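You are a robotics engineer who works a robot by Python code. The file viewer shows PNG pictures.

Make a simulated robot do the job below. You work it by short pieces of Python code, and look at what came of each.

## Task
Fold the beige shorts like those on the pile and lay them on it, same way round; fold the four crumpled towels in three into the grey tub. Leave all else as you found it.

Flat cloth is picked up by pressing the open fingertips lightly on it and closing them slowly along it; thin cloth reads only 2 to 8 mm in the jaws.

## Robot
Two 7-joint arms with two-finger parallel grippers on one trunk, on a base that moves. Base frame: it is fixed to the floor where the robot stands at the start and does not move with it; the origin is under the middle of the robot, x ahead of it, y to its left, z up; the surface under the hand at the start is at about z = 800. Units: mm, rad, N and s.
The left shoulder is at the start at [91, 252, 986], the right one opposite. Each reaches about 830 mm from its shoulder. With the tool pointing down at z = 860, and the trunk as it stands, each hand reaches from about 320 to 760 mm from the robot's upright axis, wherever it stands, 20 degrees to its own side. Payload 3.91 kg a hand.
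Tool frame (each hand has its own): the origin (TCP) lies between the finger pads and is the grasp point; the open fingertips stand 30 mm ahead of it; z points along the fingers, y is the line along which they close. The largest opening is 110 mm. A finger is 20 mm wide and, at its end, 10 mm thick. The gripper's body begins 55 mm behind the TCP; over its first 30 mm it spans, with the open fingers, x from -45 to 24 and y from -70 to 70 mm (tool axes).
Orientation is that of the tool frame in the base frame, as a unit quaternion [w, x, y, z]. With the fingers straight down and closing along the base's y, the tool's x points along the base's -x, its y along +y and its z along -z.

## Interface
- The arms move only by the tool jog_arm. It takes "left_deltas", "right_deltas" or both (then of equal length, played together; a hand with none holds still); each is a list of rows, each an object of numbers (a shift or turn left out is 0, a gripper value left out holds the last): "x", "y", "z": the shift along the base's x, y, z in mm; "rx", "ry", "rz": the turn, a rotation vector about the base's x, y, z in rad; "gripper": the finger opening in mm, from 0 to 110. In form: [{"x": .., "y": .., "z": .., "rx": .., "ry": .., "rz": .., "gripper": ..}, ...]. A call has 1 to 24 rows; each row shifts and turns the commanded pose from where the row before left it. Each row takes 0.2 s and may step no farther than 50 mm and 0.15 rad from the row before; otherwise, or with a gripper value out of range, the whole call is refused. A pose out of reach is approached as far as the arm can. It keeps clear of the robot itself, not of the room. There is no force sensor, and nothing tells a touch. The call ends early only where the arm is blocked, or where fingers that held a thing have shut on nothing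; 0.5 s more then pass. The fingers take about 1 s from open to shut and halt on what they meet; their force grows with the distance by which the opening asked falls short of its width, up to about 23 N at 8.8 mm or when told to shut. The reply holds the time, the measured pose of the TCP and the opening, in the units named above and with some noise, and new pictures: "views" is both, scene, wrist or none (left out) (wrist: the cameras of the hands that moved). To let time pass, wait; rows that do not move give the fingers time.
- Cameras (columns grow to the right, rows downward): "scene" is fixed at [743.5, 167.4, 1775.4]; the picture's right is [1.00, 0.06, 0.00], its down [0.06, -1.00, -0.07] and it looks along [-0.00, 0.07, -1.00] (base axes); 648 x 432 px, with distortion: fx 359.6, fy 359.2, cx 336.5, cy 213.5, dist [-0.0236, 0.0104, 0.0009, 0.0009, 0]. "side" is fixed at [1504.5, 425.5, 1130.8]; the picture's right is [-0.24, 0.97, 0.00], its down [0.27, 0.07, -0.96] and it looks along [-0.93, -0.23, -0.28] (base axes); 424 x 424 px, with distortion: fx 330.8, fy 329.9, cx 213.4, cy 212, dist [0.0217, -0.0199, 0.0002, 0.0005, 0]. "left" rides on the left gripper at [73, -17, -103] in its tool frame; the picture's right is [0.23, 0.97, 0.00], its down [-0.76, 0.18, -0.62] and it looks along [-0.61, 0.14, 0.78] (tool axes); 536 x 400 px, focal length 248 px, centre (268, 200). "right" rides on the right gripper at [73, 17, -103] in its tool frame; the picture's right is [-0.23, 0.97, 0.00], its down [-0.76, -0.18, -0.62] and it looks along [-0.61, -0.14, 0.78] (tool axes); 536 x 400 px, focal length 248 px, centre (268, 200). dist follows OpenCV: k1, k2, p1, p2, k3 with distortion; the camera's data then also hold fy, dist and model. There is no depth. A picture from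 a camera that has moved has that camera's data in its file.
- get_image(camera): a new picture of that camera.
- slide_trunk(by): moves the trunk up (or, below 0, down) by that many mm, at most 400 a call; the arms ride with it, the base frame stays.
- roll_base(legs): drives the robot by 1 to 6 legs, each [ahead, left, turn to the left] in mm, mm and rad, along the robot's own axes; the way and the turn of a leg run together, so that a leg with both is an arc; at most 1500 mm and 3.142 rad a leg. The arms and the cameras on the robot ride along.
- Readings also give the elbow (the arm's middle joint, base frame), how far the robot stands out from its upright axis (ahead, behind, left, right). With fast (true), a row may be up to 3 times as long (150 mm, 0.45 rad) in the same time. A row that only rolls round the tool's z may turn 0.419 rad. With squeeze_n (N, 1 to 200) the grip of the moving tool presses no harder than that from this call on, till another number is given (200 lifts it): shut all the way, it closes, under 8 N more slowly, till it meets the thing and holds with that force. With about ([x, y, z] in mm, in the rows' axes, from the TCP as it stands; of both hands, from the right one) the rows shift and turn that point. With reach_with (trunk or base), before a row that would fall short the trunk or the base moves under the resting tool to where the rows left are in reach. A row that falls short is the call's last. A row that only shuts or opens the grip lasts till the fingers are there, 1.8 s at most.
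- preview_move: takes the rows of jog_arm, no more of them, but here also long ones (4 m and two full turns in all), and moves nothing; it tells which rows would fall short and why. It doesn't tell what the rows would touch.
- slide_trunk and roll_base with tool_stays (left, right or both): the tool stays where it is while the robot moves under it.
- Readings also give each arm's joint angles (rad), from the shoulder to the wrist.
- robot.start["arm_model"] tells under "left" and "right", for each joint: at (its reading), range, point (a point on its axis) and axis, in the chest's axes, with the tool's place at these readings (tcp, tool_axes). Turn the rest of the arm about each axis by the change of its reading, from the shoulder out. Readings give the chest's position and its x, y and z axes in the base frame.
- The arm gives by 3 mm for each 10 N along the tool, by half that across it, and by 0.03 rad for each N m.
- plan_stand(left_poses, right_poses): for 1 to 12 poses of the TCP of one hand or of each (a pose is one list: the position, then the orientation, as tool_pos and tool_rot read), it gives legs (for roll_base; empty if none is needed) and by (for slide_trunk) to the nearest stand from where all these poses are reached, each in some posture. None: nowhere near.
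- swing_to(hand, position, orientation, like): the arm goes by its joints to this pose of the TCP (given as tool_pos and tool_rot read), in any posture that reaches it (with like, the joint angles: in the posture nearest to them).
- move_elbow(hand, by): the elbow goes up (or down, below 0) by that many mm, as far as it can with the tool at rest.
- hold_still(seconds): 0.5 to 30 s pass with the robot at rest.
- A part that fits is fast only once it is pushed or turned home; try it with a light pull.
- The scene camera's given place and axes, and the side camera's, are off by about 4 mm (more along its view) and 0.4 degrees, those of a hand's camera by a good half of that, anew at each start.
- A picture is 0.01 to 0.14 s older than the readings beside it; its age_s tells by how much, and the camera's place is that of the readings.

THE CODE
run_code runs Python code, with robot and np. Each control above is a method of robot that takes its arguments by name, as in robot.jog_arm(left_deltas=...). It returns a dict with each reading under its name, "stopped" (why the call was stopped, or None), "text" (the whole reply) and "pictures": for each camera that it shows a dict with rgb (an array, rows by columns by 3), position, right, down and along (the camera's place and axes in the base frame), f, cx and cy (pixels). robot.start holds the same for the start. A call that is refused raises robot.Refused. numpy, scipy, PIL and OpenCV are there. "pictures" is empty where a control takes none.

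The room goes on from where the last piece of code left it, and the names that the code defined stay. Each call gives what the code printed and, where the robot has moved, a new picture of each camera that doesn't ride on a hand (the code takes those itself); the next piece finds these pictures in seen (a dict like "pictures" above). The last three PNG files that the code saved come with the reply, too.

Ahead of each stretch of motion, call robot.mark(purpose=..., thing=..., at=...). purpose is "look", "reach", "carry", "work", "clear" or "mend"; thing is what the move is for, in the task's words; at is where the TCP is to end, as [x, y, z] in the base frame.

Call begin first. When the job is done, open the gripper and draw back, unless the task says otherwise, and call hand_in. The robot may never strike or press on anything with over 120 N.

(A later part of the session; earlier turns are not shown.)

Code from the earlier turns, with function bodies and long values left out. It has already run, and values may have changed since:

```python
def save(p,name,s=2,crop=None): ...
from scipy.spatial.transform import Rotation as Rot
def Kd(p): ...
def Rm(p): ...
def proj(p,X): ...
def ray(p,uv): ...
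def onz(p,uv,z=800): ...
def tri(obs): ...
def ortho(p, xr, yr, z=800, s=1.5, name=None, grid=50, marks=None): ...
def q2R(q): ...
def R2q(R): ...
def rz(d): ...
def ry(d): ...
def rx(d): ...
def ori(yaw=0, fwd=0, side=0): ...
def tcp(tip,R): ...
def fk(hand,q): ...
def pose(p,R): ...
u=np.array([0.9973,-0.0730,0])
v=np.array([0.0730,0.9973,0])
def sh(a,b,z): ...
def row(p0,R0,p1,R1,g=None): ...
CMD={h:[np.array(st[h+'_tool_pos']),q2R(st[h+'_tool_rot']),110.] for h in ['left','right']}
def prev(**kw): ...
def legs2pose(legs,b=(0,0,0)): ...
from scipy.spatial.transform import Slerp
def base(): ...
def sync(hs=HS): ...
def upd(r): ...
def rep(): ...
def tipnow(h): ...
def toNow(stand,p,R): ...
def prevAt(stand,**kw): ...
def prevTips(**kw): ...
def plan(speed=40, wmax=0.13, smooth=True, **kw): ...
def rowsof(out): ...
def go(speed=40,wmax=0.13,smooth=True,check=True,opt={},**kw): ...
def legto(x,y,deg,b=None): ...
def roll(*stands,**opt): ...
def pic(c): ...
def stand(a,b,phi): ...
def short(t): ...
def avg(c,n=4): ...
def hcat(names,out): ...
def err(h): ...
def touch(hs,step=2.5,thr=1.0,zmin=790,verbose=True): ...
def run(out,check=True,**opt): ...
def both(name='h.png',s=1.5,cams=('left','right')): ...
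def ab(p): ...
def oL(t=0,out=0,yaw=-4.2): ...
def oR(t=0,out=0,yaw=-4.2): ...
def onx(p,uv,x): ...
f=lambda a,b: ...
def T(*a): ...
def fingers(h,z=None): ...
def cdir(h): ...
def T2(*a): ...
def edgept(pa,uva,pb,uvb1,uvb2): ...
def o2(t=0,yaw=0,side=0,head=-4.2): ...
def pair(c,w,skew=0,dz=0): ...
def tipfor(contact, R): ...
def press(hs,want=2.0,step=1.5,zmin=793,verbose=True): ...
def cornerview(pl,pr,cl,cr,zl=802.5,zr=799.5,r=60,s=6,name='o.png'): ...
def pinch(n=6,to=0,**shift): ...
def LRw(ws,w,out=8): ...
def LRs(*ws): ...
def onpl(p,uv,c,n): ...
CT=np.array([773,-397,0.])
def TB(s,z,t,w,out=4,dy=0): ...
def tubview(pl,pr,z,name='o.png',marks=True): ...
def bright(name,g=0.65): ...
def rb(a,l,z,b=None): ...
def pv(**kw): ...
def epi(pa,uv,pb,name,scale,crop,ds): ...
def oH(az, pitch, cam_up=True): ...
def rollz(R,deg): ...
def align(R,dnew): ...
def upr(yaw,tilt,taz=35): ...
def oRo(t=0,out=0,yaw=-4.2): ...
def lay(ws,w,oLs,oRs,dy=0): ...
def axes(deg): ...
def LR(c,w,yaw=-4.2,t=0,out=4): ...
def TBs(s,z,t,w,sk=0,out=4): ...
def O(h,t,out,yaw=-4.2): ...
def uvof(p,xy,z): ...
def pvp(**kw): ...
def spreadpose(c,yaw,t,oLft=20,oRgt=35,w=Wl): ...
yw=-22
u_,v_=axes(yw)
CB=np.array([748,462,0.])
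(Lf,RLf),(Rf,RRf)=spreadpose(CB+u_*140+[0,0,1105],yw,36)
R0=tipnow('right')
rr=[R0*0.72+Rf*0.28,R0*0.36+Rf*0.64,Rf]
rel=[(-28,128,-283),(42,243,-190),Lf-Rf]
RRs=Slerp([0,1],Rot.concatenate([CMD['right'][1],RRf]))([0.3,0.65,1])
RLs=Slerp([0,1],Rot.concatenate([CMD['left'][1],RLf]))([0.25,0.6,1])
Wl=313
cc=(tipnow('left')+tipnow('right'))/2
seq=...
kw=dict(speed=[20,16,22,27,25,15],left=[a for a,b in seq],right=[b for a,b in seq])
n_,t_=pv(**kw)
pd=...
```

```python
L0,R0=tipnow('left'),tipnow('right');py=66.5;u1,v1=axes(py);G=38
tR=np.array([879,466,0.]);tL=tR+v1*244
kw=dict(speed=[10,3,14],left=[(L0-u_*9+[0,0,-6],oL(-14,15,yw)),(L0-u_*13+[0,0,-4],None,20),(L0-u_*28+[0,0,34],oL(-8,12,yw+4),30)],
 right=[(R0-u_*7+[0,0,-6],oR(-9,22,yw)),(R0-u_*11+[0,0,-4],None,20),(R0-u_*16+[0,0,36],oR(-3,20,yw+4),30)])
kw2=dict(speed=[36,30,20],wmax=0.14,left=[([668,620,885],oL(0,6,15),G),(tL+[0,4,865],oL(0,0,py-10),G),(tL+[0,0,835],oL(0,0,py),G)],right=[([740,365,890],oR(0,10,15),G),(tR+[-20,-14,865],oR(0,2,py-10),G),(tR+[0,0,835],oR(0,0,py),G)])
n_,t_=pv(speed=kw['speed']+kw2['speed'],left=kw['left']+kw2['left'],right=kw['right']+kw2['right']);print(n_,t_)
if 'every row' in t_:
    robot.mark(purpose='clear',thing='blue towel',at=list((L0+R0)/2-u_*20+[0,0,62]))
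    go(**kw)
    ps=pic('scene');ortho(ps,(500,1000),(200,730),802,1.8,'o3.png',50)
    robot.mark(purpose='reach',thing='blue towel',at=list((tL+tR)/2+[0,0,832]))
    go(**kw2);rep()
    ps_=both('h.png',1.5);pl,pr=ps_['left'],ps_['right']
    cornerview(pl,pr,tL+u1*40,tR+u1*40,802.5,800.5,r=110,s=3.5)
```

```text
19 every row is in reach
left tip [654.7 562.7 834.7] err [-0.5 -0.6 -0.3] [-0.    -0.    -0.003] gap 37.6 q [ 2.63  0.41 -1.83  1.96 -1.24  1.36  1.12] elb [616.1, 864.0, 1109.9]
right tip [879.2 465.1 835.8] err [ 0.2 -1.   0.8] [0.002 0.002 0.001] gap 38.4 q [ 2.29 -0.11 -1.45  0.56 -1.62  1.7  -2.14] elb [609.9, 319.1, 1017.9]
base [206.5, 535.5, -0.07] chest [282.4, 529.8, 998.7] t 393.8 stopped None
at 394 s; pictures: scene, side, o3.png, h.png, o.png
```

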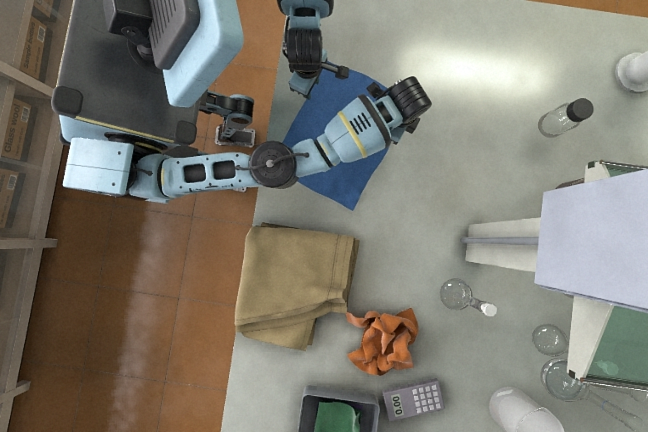

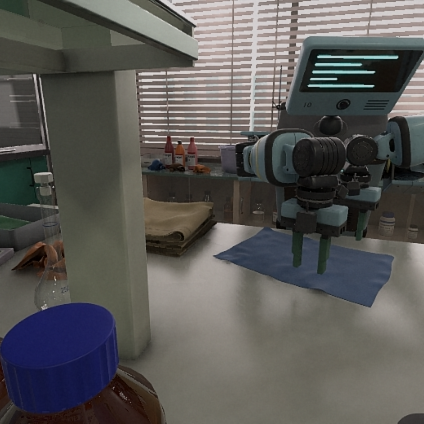

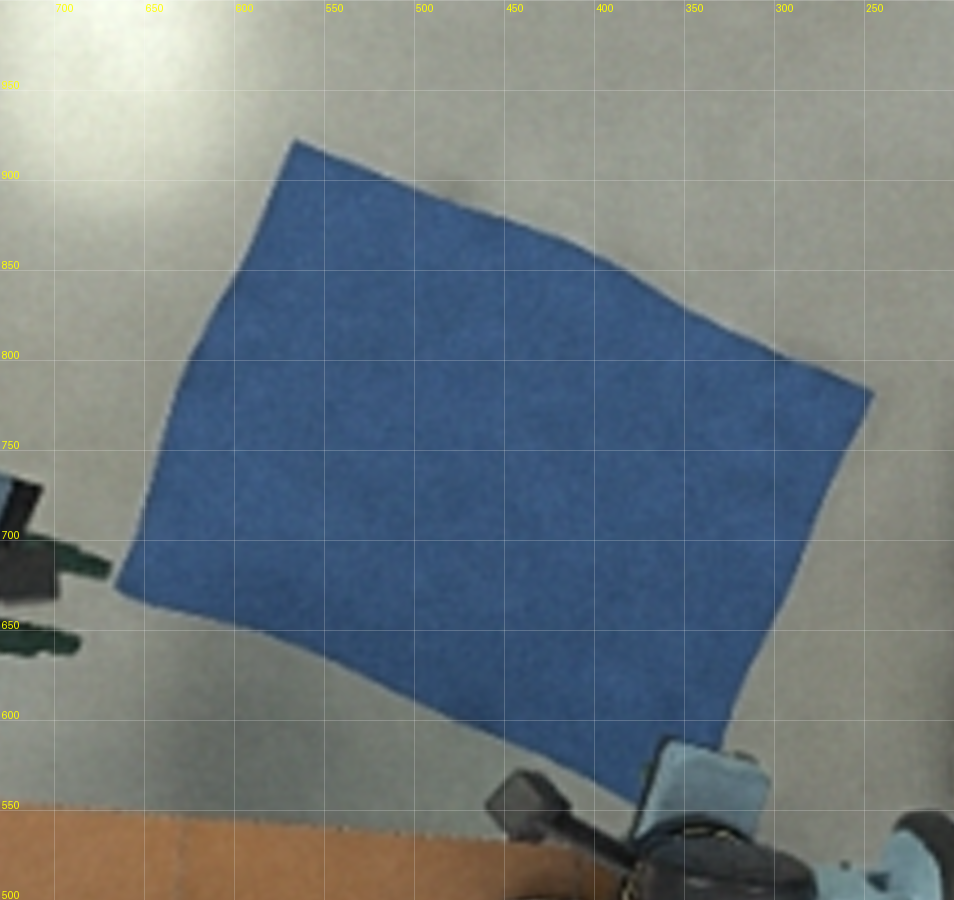

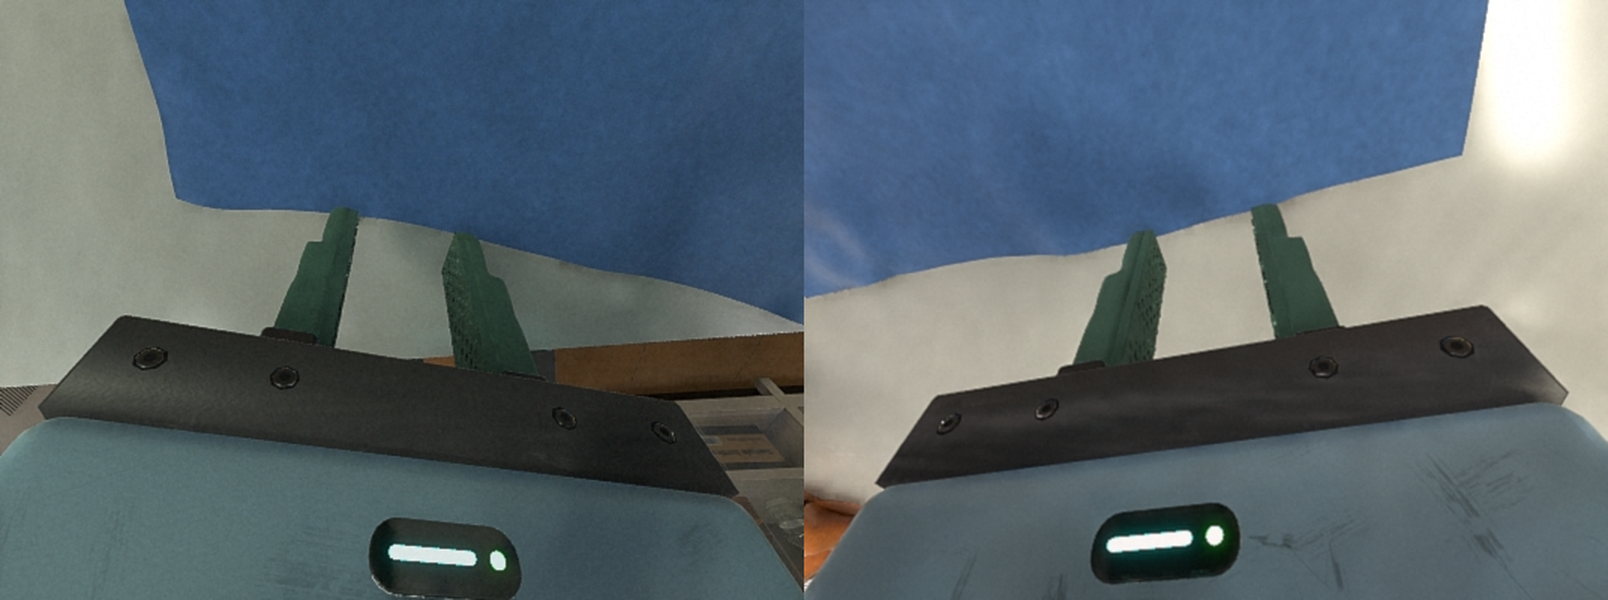

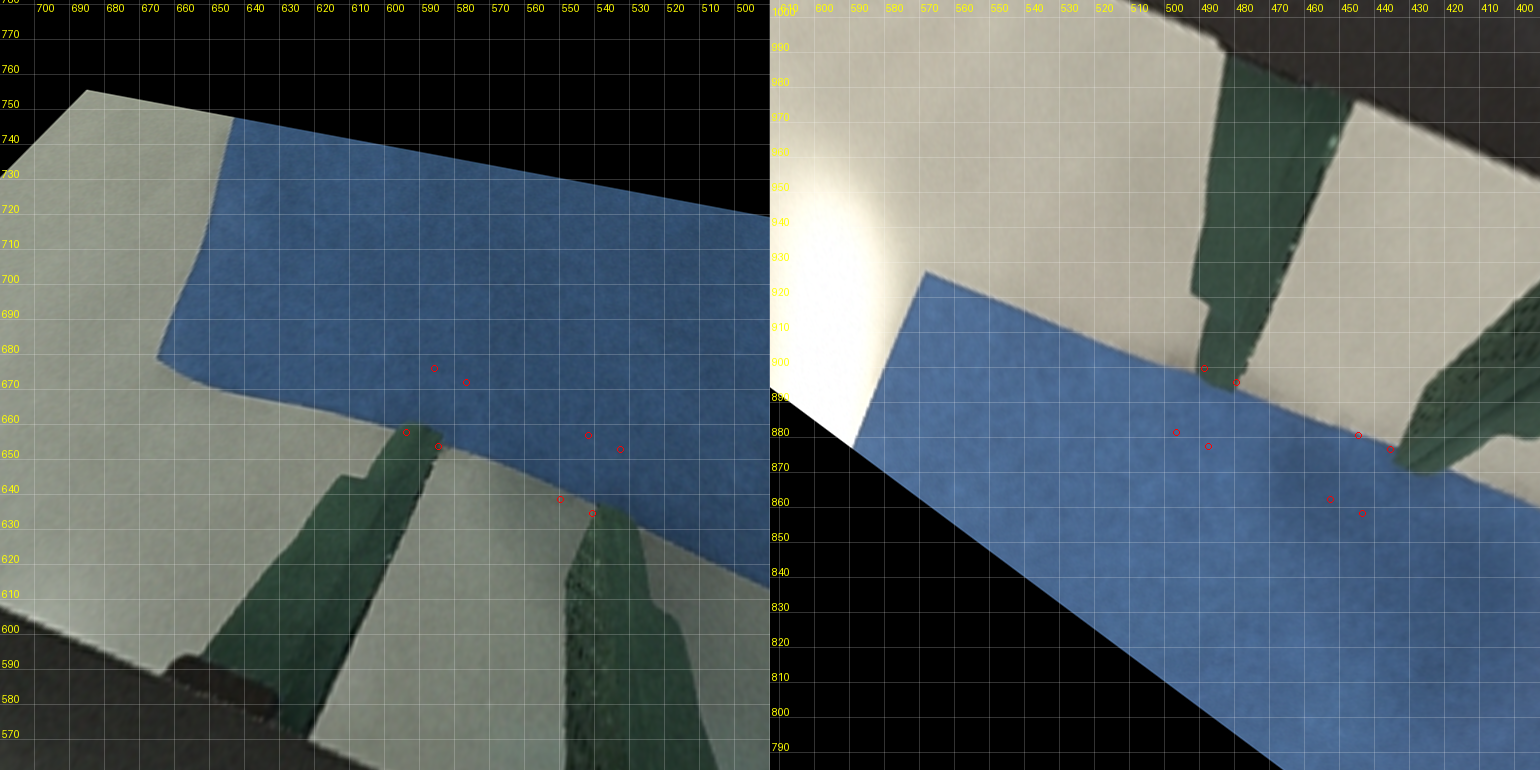

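```python
tL2=tL-11*u1-5*v1;tR2=tR-2*u1+5*v1
go(speed=[12,9],left=[(tL2+[0,0,815],),(tL2+[0,0,800.8],)],right=[(tR2+[0,0,814],),(tR2+[0,0,799],)])
press(['left','right'])
pinch(n=7,to=0,left=[0,0,0],right=[0,0,0])
robot.mark(purpose='carry',thing='blue towel',at=[785,497,1155])
try:
    go(speed=9,left=[(tipnow('left')+[0,0,17],)],right=[(tipnow('right')+[0,0,19],)])
except RuntimeError as e: print(e)
rep();ps_=both('h.png',1.5)
```

```text
{'left': (800.8, 2.5), 'right': (797.0, 1.7)}
left tip [654.8 551.2 817.5] err [-0.7 -0.  -0.3] [-0.    -0.002 -0.005] gap 2.4 q [ 2.59  0.37 -1.83  1.94 -1.27  1.34  1.15] elb [623.1, 851.9, 1100.0]
right tip [873.6 465.6 816. ] err [ 0.1 -0.7  0. ] [0.005 0.003 0.001] gap 2.4 q [ 2.26 -0.07 -1.46  0.65 -1.62  1.68 -2.09] elb [611.8, 304.0, 1005.9]
base [206.5, 535.5, -0.07] chest [282.5, 529.8, 998.6] t 400.0 stopped None
at 400 s; pictures: scene, side, h.png
```

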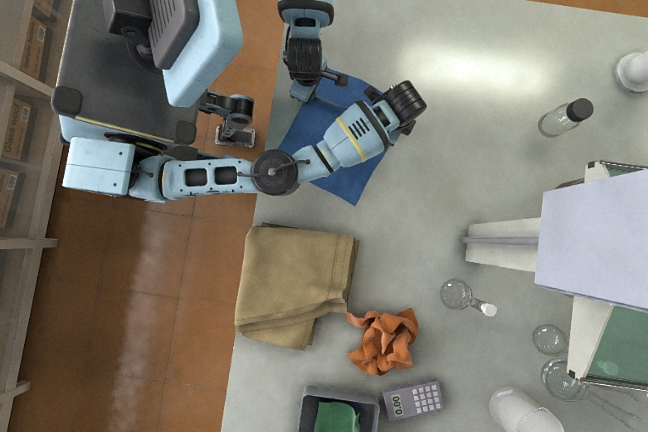

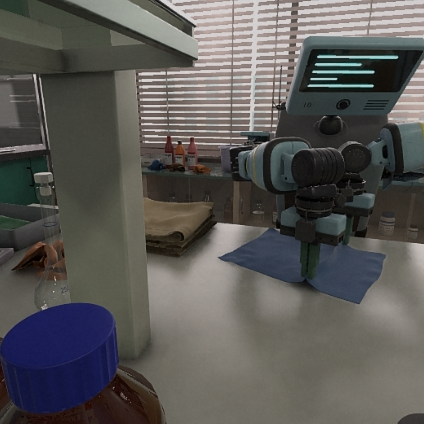

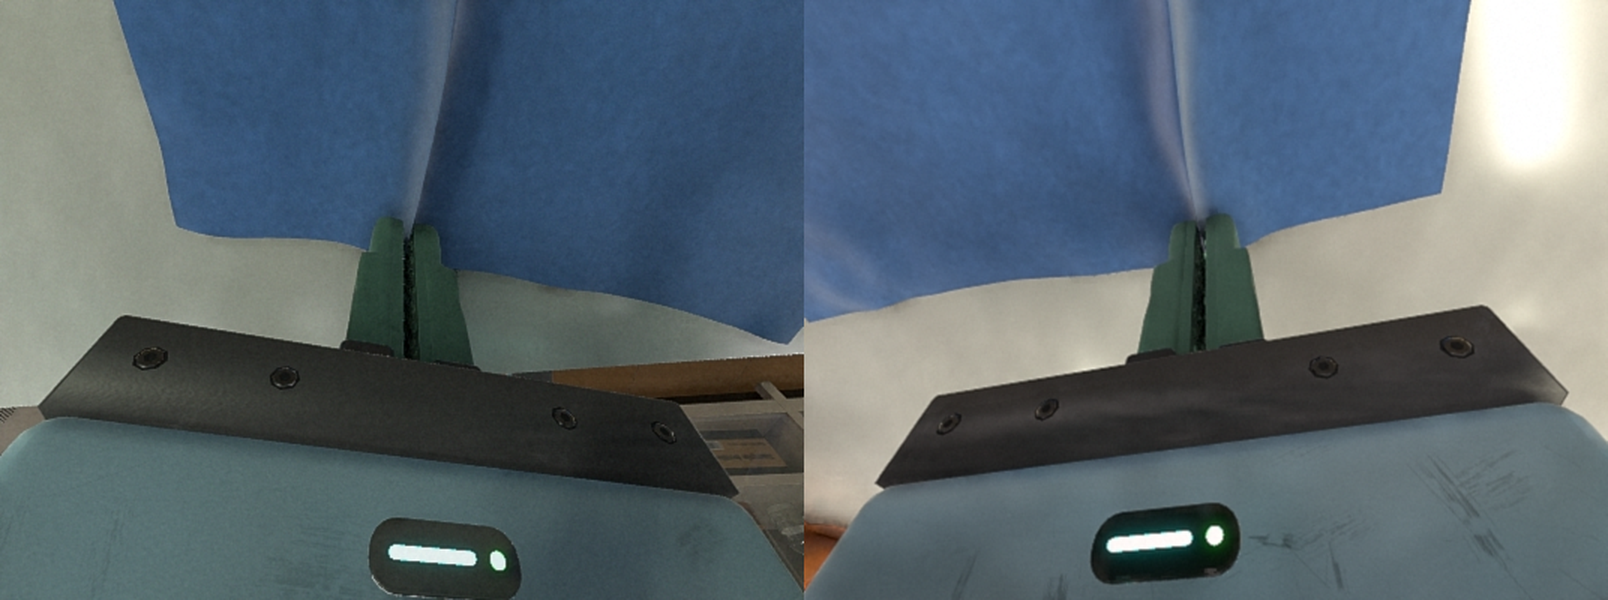

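```python
d_=tipnow('left')-tipnow('right');W0=np.linalg.norm(d_[:2]);y0=np.degrees(np.arctan2(d_[1],d_[0]))-90;print(W0,y0)
c0=(tipnow('left')+tipnow('right'))/2
kw=dict(speed=[26,30,30,30],**LRs(([c0[0]-6,c0[1]-8,920],W0,y0-4,0,2),([756,490,1010],W0,48,3,4),([765,492,1080],W0,22,9,5),([782,497,1130],W0,-4.2,15,6)))
n_,t_=pv(**kw);print(n_,t_)
if 'every row' in t_:
    go(**kw);rep()
    pd=avg('side',2);save(pd,'side.png',5,(240,80,424,260));bright('side.png',0.7);ps_=both('h.png',1.5)
```

```text
234.1730129626383 68.70259816176579
15 every row is in reach
left tip [ 790.2  612.  1129.7] err [-0.4 -1.8 -0.3] [ 0.    -0.001 -0.003] gap 2.4 q [ 2.79  0.36 -1.38  1.18 -1.32  1.88 -0.67] elb [587.9, 849.1, 1169.8]
right tip [ 773.8  380.1 1130.5] err [ 0.3 -0.3  0.5] [ 0.003 -0.003  0.004] gap 2.4 q [ 2.77  0.34 -1.32  1.17 -1.36  1.91 -0.66] elb [543.9, 175.0, 1165.0]
base [206.5, 535.5, -0.07] chest [282.5, 529.7, 998.8] t 403.5 stopped None
at 404 s; pictures: scene, side, side.png, h.png
```

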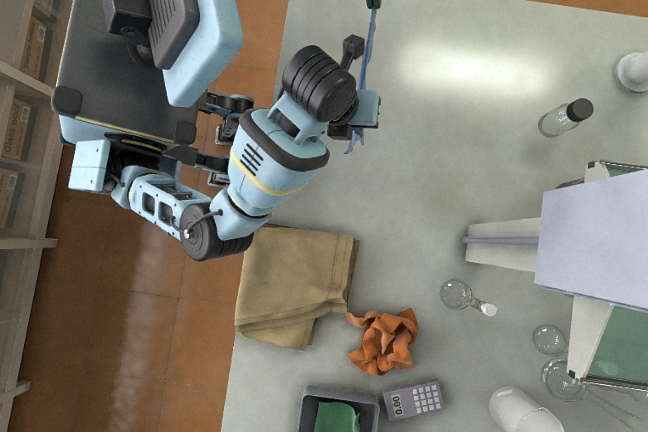

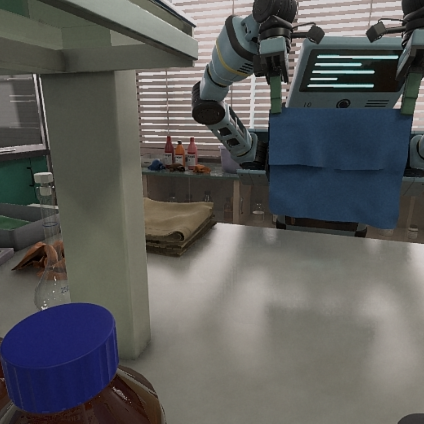

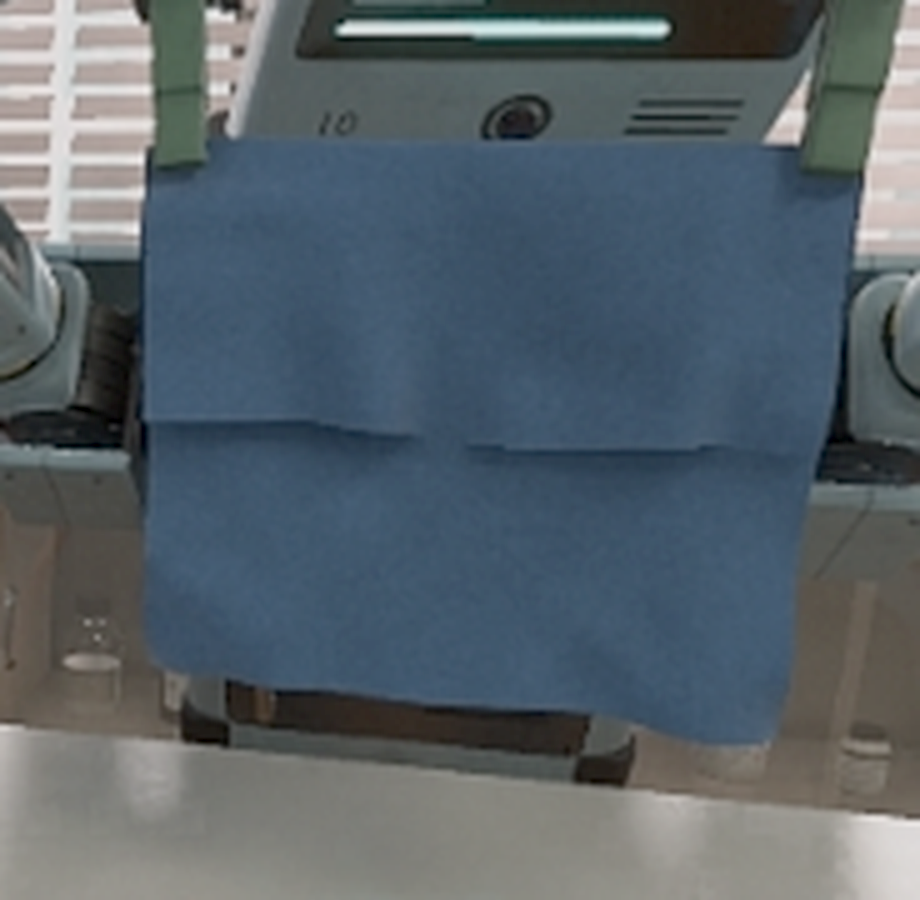

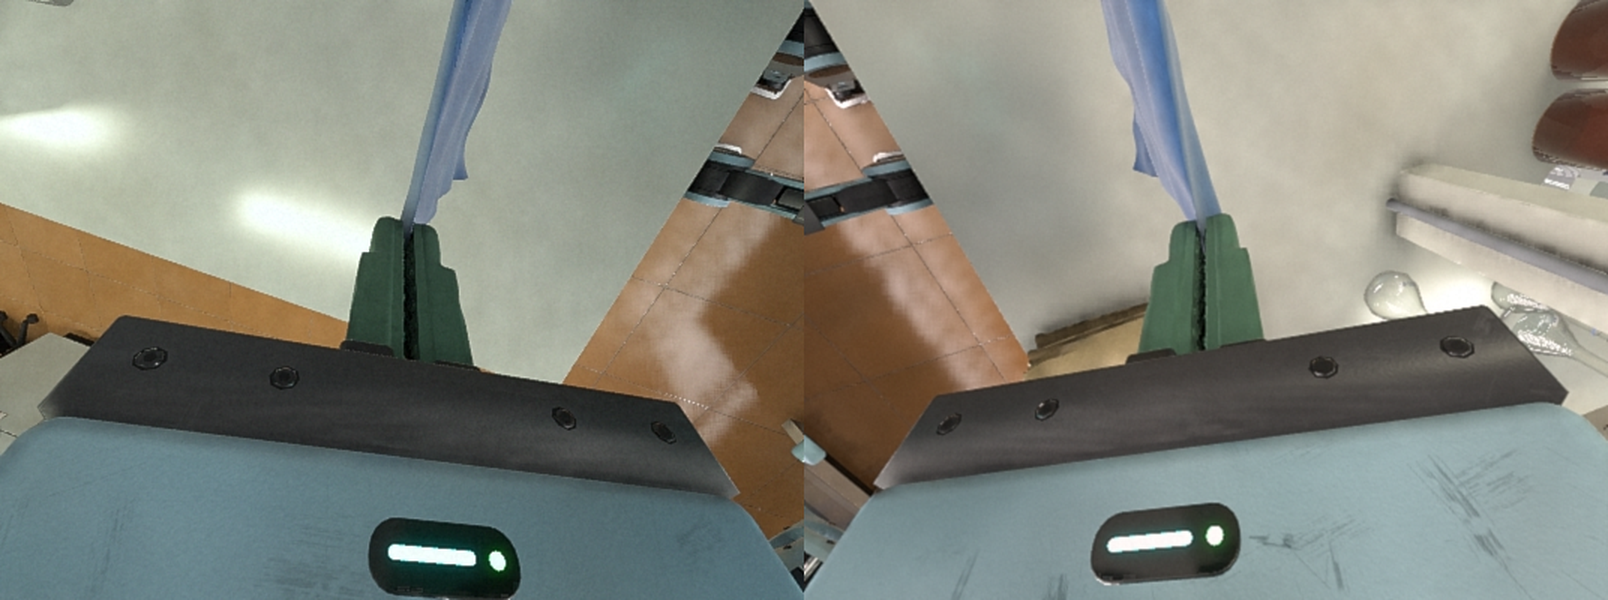

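```python
cc=(tipnow('left')+tipnow('right'))/2
for nm,uv in [('Rtip',(180,163)),('Ltip',(835,170)),('topM',(480,140)),('AR',(147,421)),('AM',(500,448)),('AL',(815,455)),('CR',(160,668)),('CM',(450,705)),('CL',(768,743))]:
    print(nm,np.round(onpl(pd,np.array(uv)/5+[240,80],cc,u),1))
W0=232.5
robot.mark(purpose='carry',thing='blue towel',at=[800,-385,1160])
r=roll((224,-345,-4.2))
rep();ps_=both('h.png',1.5);pl,pr=ps_['left'],ps_['right'];bright('h.png',0.8)
ortho(pl,(640,920),(-400,-180),862,3,'o1.png',20);ortho(pr,(640,920),(-600,-380),862,3,'o2.png',20);hcat(['o1.png','o2.png'],'o.png')
```

```text
Rtip [ 773.3  378.7 1138.9]
Ltip [ 791.   619.9 1135. ]
topM [ 781.9  495.  1146.9]
AR [ 772.7  370.3 1031.1]
AM [ 783.3  514.6 1025.9]
AL [ 791.6  628.4 1028.5]
CR [773.5 381.4 919.4]
CM [782.6 505.6 914.1]
CL [791.6 628.1 910. ]
left tip [ 809.  -251.9 1129.5] err [0. 0. 0.] [0. 0. 0.] gap 2.4 q [ 2.79  0.36 -1.38  1.18 -1.32  1.88 -0.66] elb [604.9, -15.9, 1170.1]
right tip [ 793.3 -484.5 1129.8] err [0. 0. 0.] [0. 0. 0.] gap 2.4 q [ 2.76  0.34 -1.32  1.17 -1.36  1.91 -0.66] elb [563.9, -692.0, 1164.0]
base [228.5, -332.0, -0.068] chest [301.4, -337.4, 998.7] t 412.2 stopped None
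at 412 s; pictures: scene, side, h.png, o.png
```

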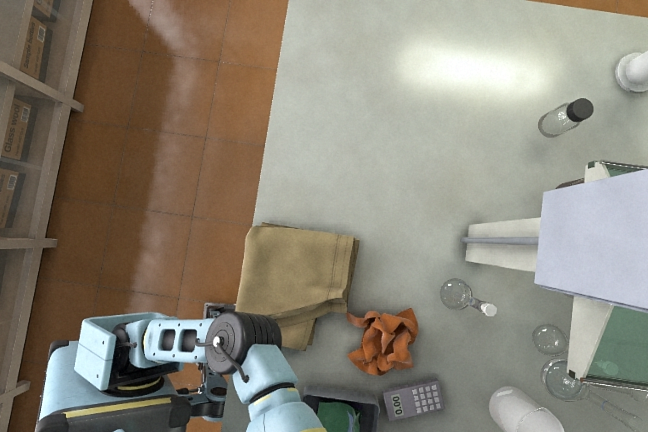

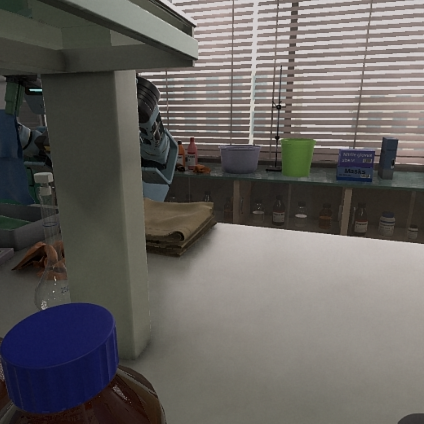

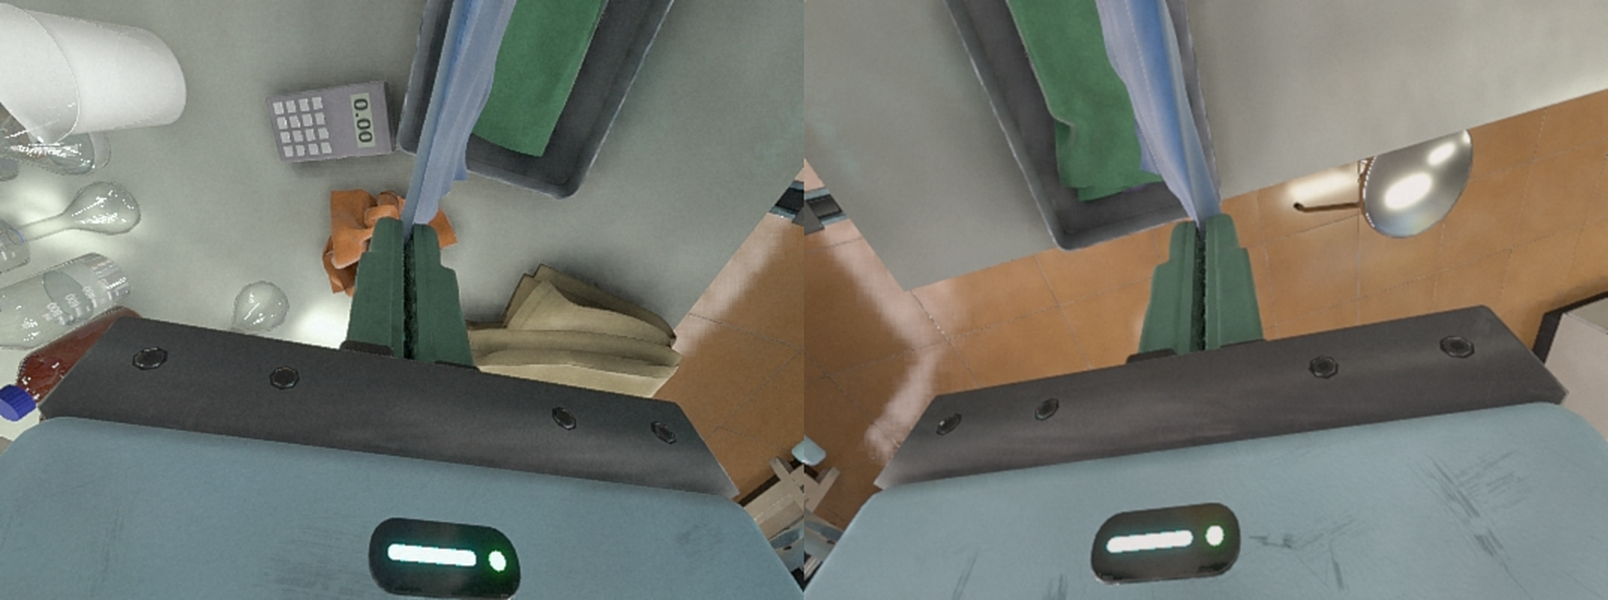

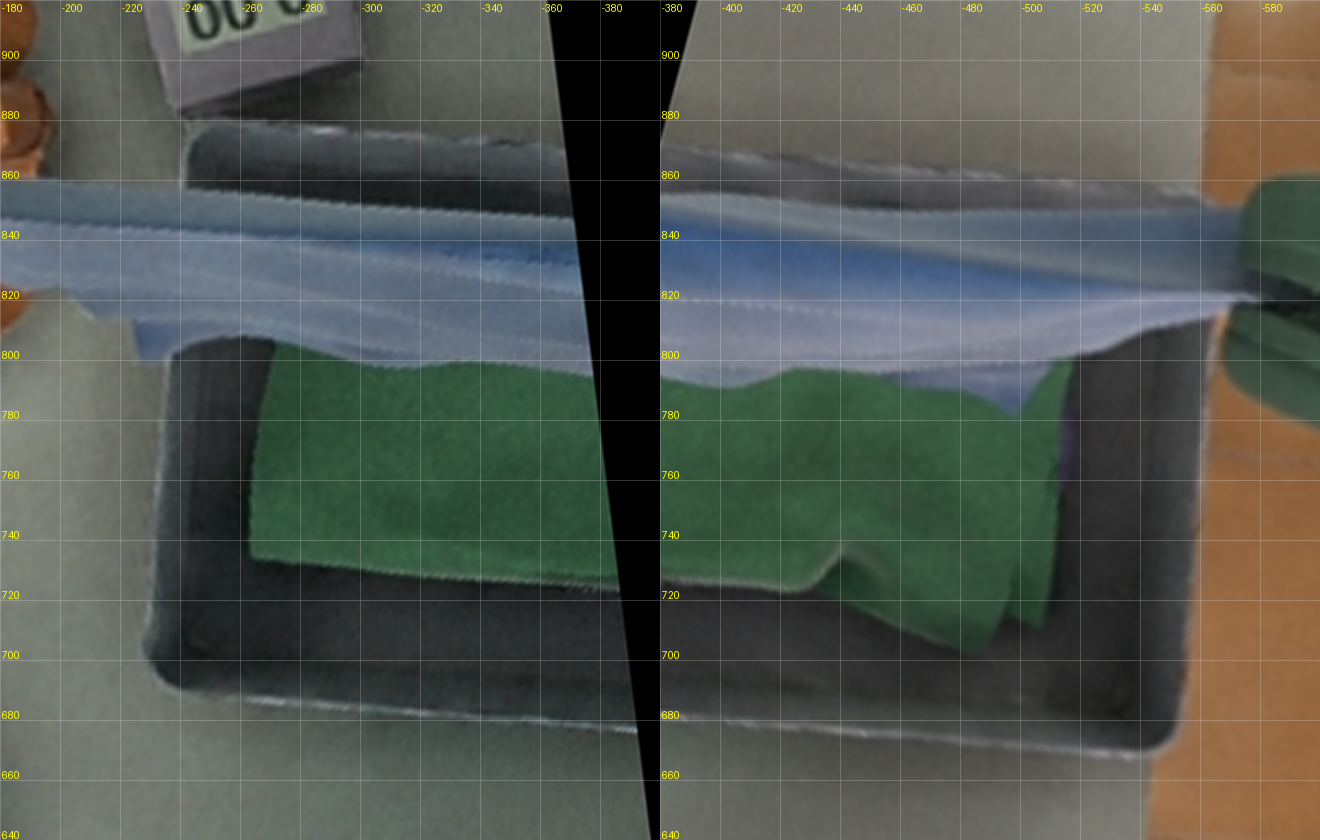

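```python
robot.mark(purpose='work',thing='blue towel',at=list(CT+u*-64+[0,0,966]))
kw=dict(speed=[22,14,14,16],**LRs(TB(63,1070,6,W0),TB(60,1046,4,W0),TB(35,1024,2,W0),TB(-62,936,0,W0)))
n_,t_=pv(**kw);print(n_,t_)
if 'every row' in t_:
    go(**kw);rep();ps_=both('h.png',1.5);bright('h.png',0.8);tubview(ps_['left'],ps_['right'],827);bright('o.png',0.8)
```

```text
16 every row is in reach
left tip [ 719.  -277.5  935.8] err [-0.7 -1.  -0.2] [ 0.    -0.001  0.004] gap 2.4 q [ 2.5   0.5  -1.43  1.76 -1.24  1.72 -0.26] elb [636.1, 24.9, 1080.0]
right tip [ 702.  -509.1  935.9] err [-0.6 -0.7 -0.1] [-0.     0.001 -0.   ] gap 2.4 q [ 2.51  0.65 -1.44  1.82 -1.23  1.74 -0.33] elb [557.0, -785.2, 1075.0]
base [228.5, -332.2, -0.068] chest [301.1, -337.8, 999.2] t 416.2 stopped None
at 416 s; pictures: scene, side, h.png, o.png
```

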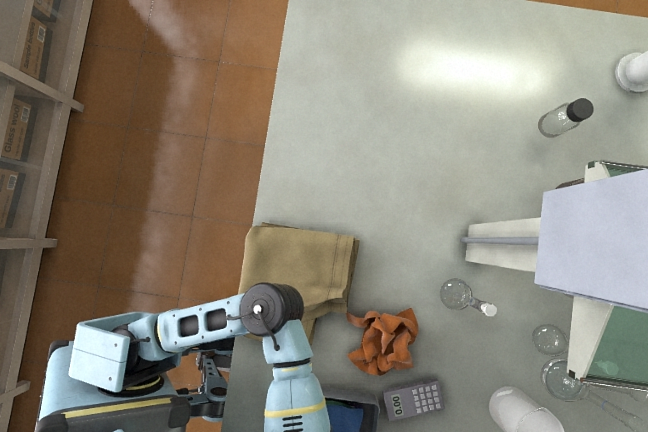

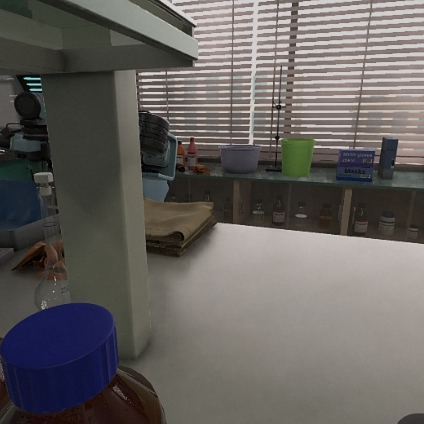

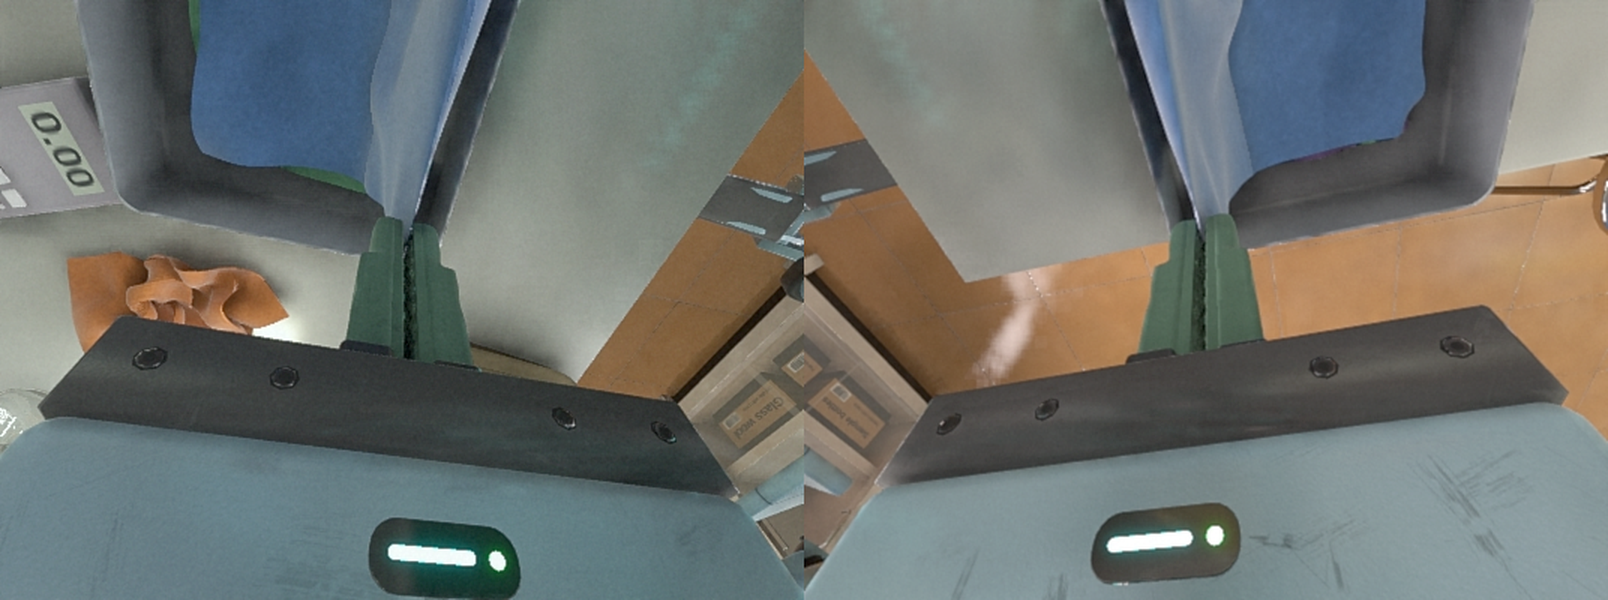

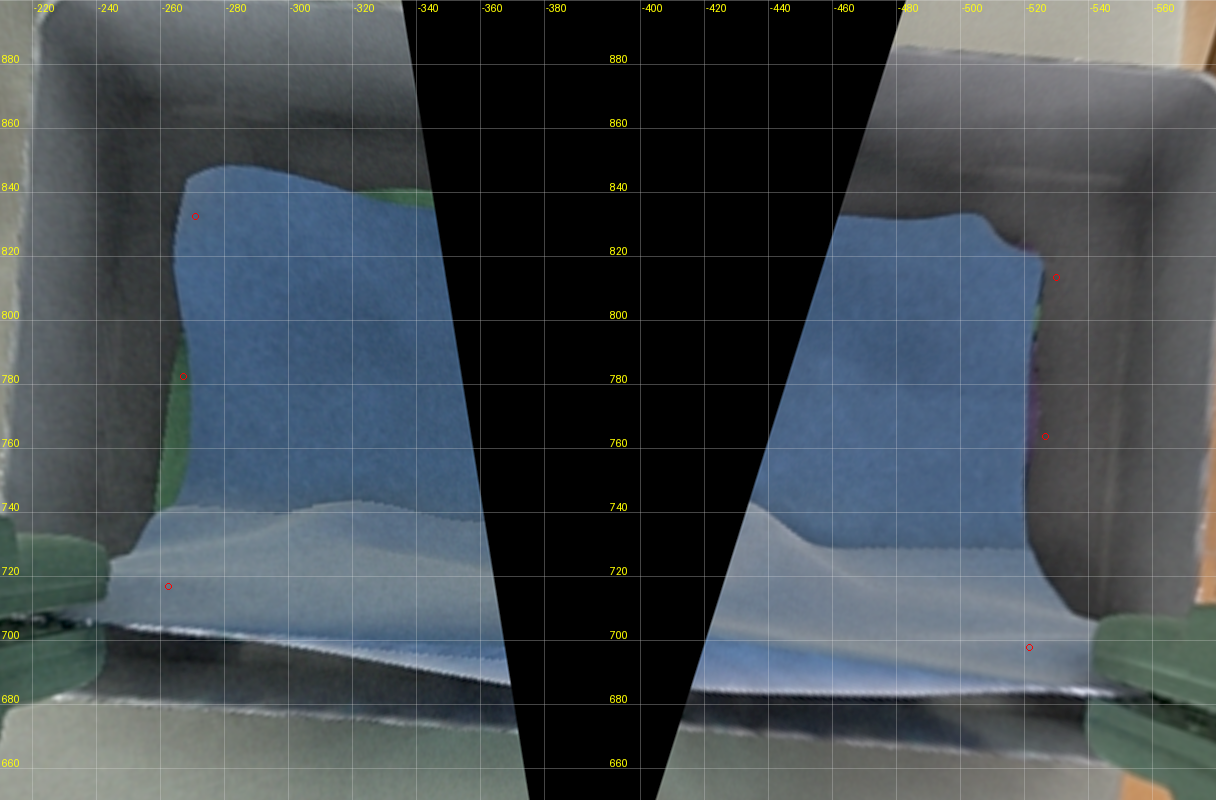

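```python
robot.mark(purpose='work',thing='blue towel',at=list(CT+u*52+[0,0,872]))
kw=dict(speed=14,**LRs(TB(-30,912,-6,W0),TB(16,873,-14,W0),TB(43,843,-20,W0)))
go(**kw);rep();ps_=both('h.png',1.5);bright('h.png',0.8);tubview(ps_['left'],ps_['right'],834);bright('o.png',0.8)
```

```text
left tip [ 824.1 -284.9  843. ] err [-0.4 -0.5 -0. ] [-0.003 -0.001  0.003] gap 2.4 q [ 2.29  0.2  -1.52  0.93 -1.24  1.87 -0.76] elb [667.0, -73.9, 1018.0]
right tip [ 807.  -516.8  842.8] err [-0.3 -0.9 -0.2] [0.007 0.001 0.001] gap 2.4 q [ 2.31  0.34 -1.56  1.03 -1.22  1.87 -0.8 ] elb [614.9, -693.9, 1020.9]
base [228.5, -332.2, -0.068] chest [301.0, -337.9, 1000.0] t 418.9 stopped None
at 419 s; pictures: scene, side, h.png, o.png
```

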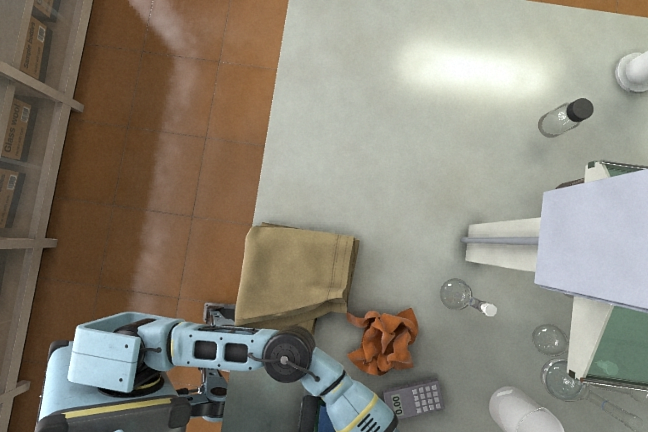

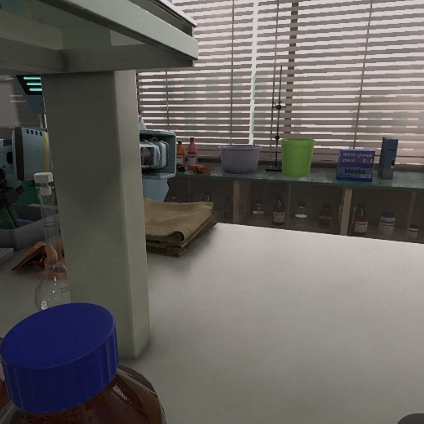

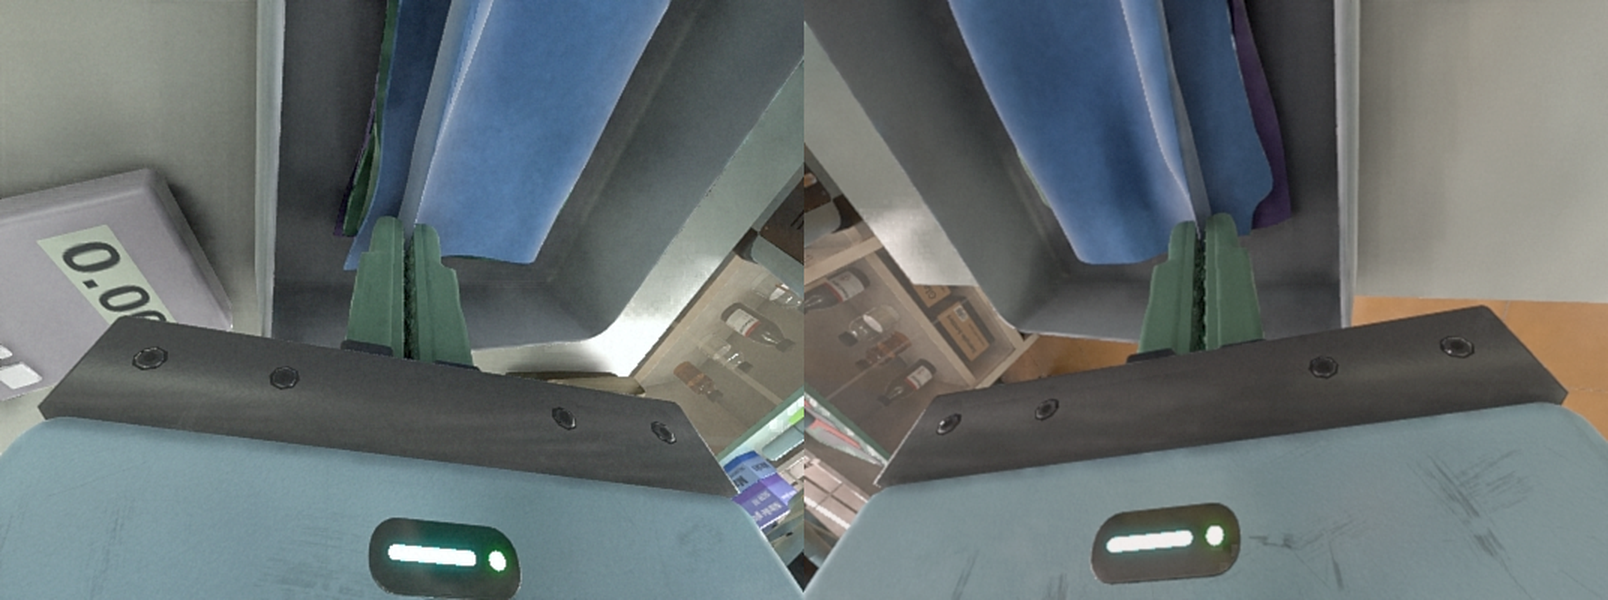

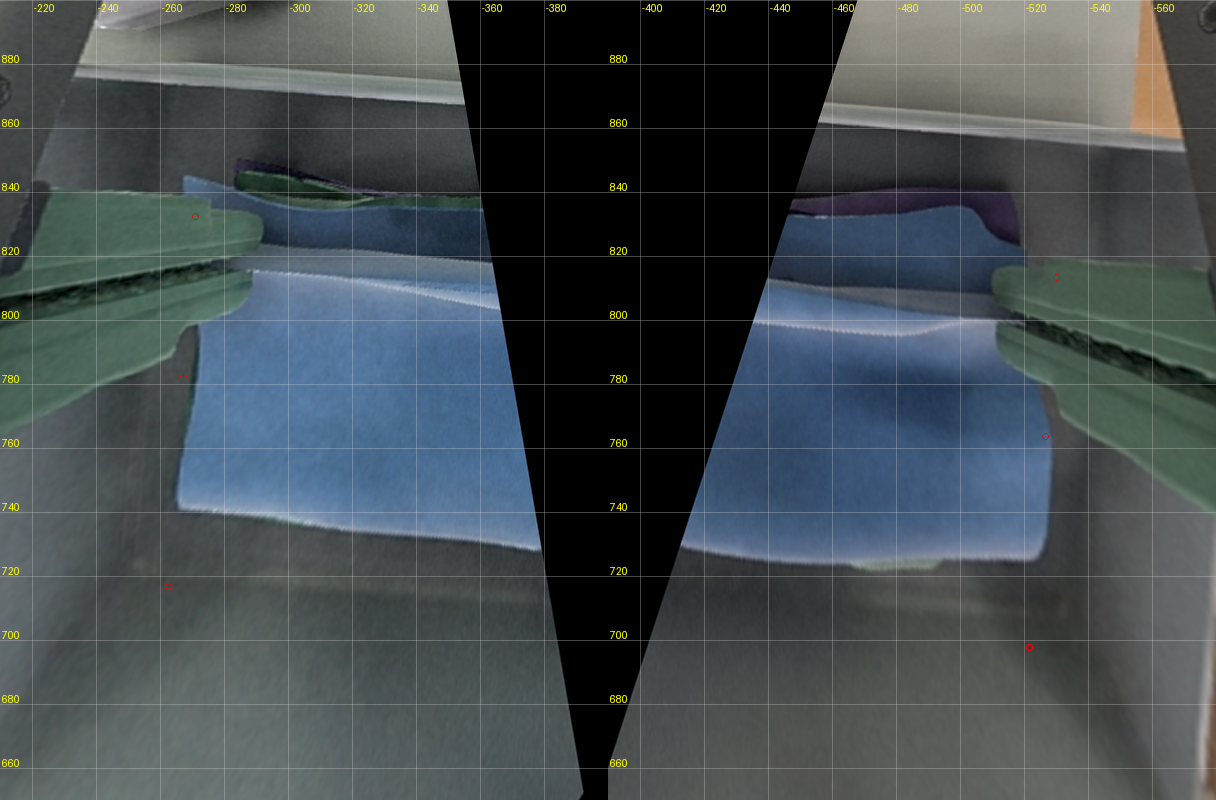

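```python
go(speed=8,left=[(tipnow('left')+u*3+[0,0,-2],O('left',-18,4))],right=[(tipnow('right')+u*3+[0,0,-2],O('right',-18,4))])
robot.mark(purpose='clear',thing='blue towel',at=list(CT+u*20+[0,0,980]))
go(speed=[2,10,25],left=[(tipnow('left')+u*2+[0,0,3],O('left',-15,4),22),(tipnow('left')+u*10+[0,0,26],O('left',-8,4),22),(tipnow('left')+u*-25+v*-5+[0,0,115],O('left',0,4),30)],
   right=[(tipnow('right')+u*2+[0,0,3],O('right',-15,4),22),(tipnow('right')+u*10+[0,0,26],O('right',-8,4),22),(tipnow('right')+u*-25+v*5+[0,0,115],O('right',0,4),30)])
rep()
ps_=both('h.png',1.5);bright('h.png',0.8);tubview(ps_['left'],ps_['right'],838);bright('o.png',0.8)
ps=avg('scene',4);ortho(ps,(740,1020),(-220,60),815,3.5,'a.png',20);bright('a.png',0.8)
```

```text
left tip [ 801.9 -288.4  956. ] err [-0.2 -0.9 -0. ] [ 0.003 -0.001  0.003] gap 30.0 q [ 2.52  0.35 -1.47  1.35 -1.29  1.77 -0.52] elb [646.0, -22.0, 1090.0]
right tip [ 785.7 -510.7  955.5] err [-0.1 -1.2 -0.5] [ 0.001 -0.    -0.002] gap 30.4 q [ 2.52  0.49 -1.47  1.43 -1.29  1.79 -0.57] elb [582.0, -740.0, 1084.1]
base [228.5, -332.2, -0.068] chest [301.2, -337.8, 999.7] t 422.0 stopped None
at 422 s; pictures: scene, side, h.png, o.png, a.png
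```

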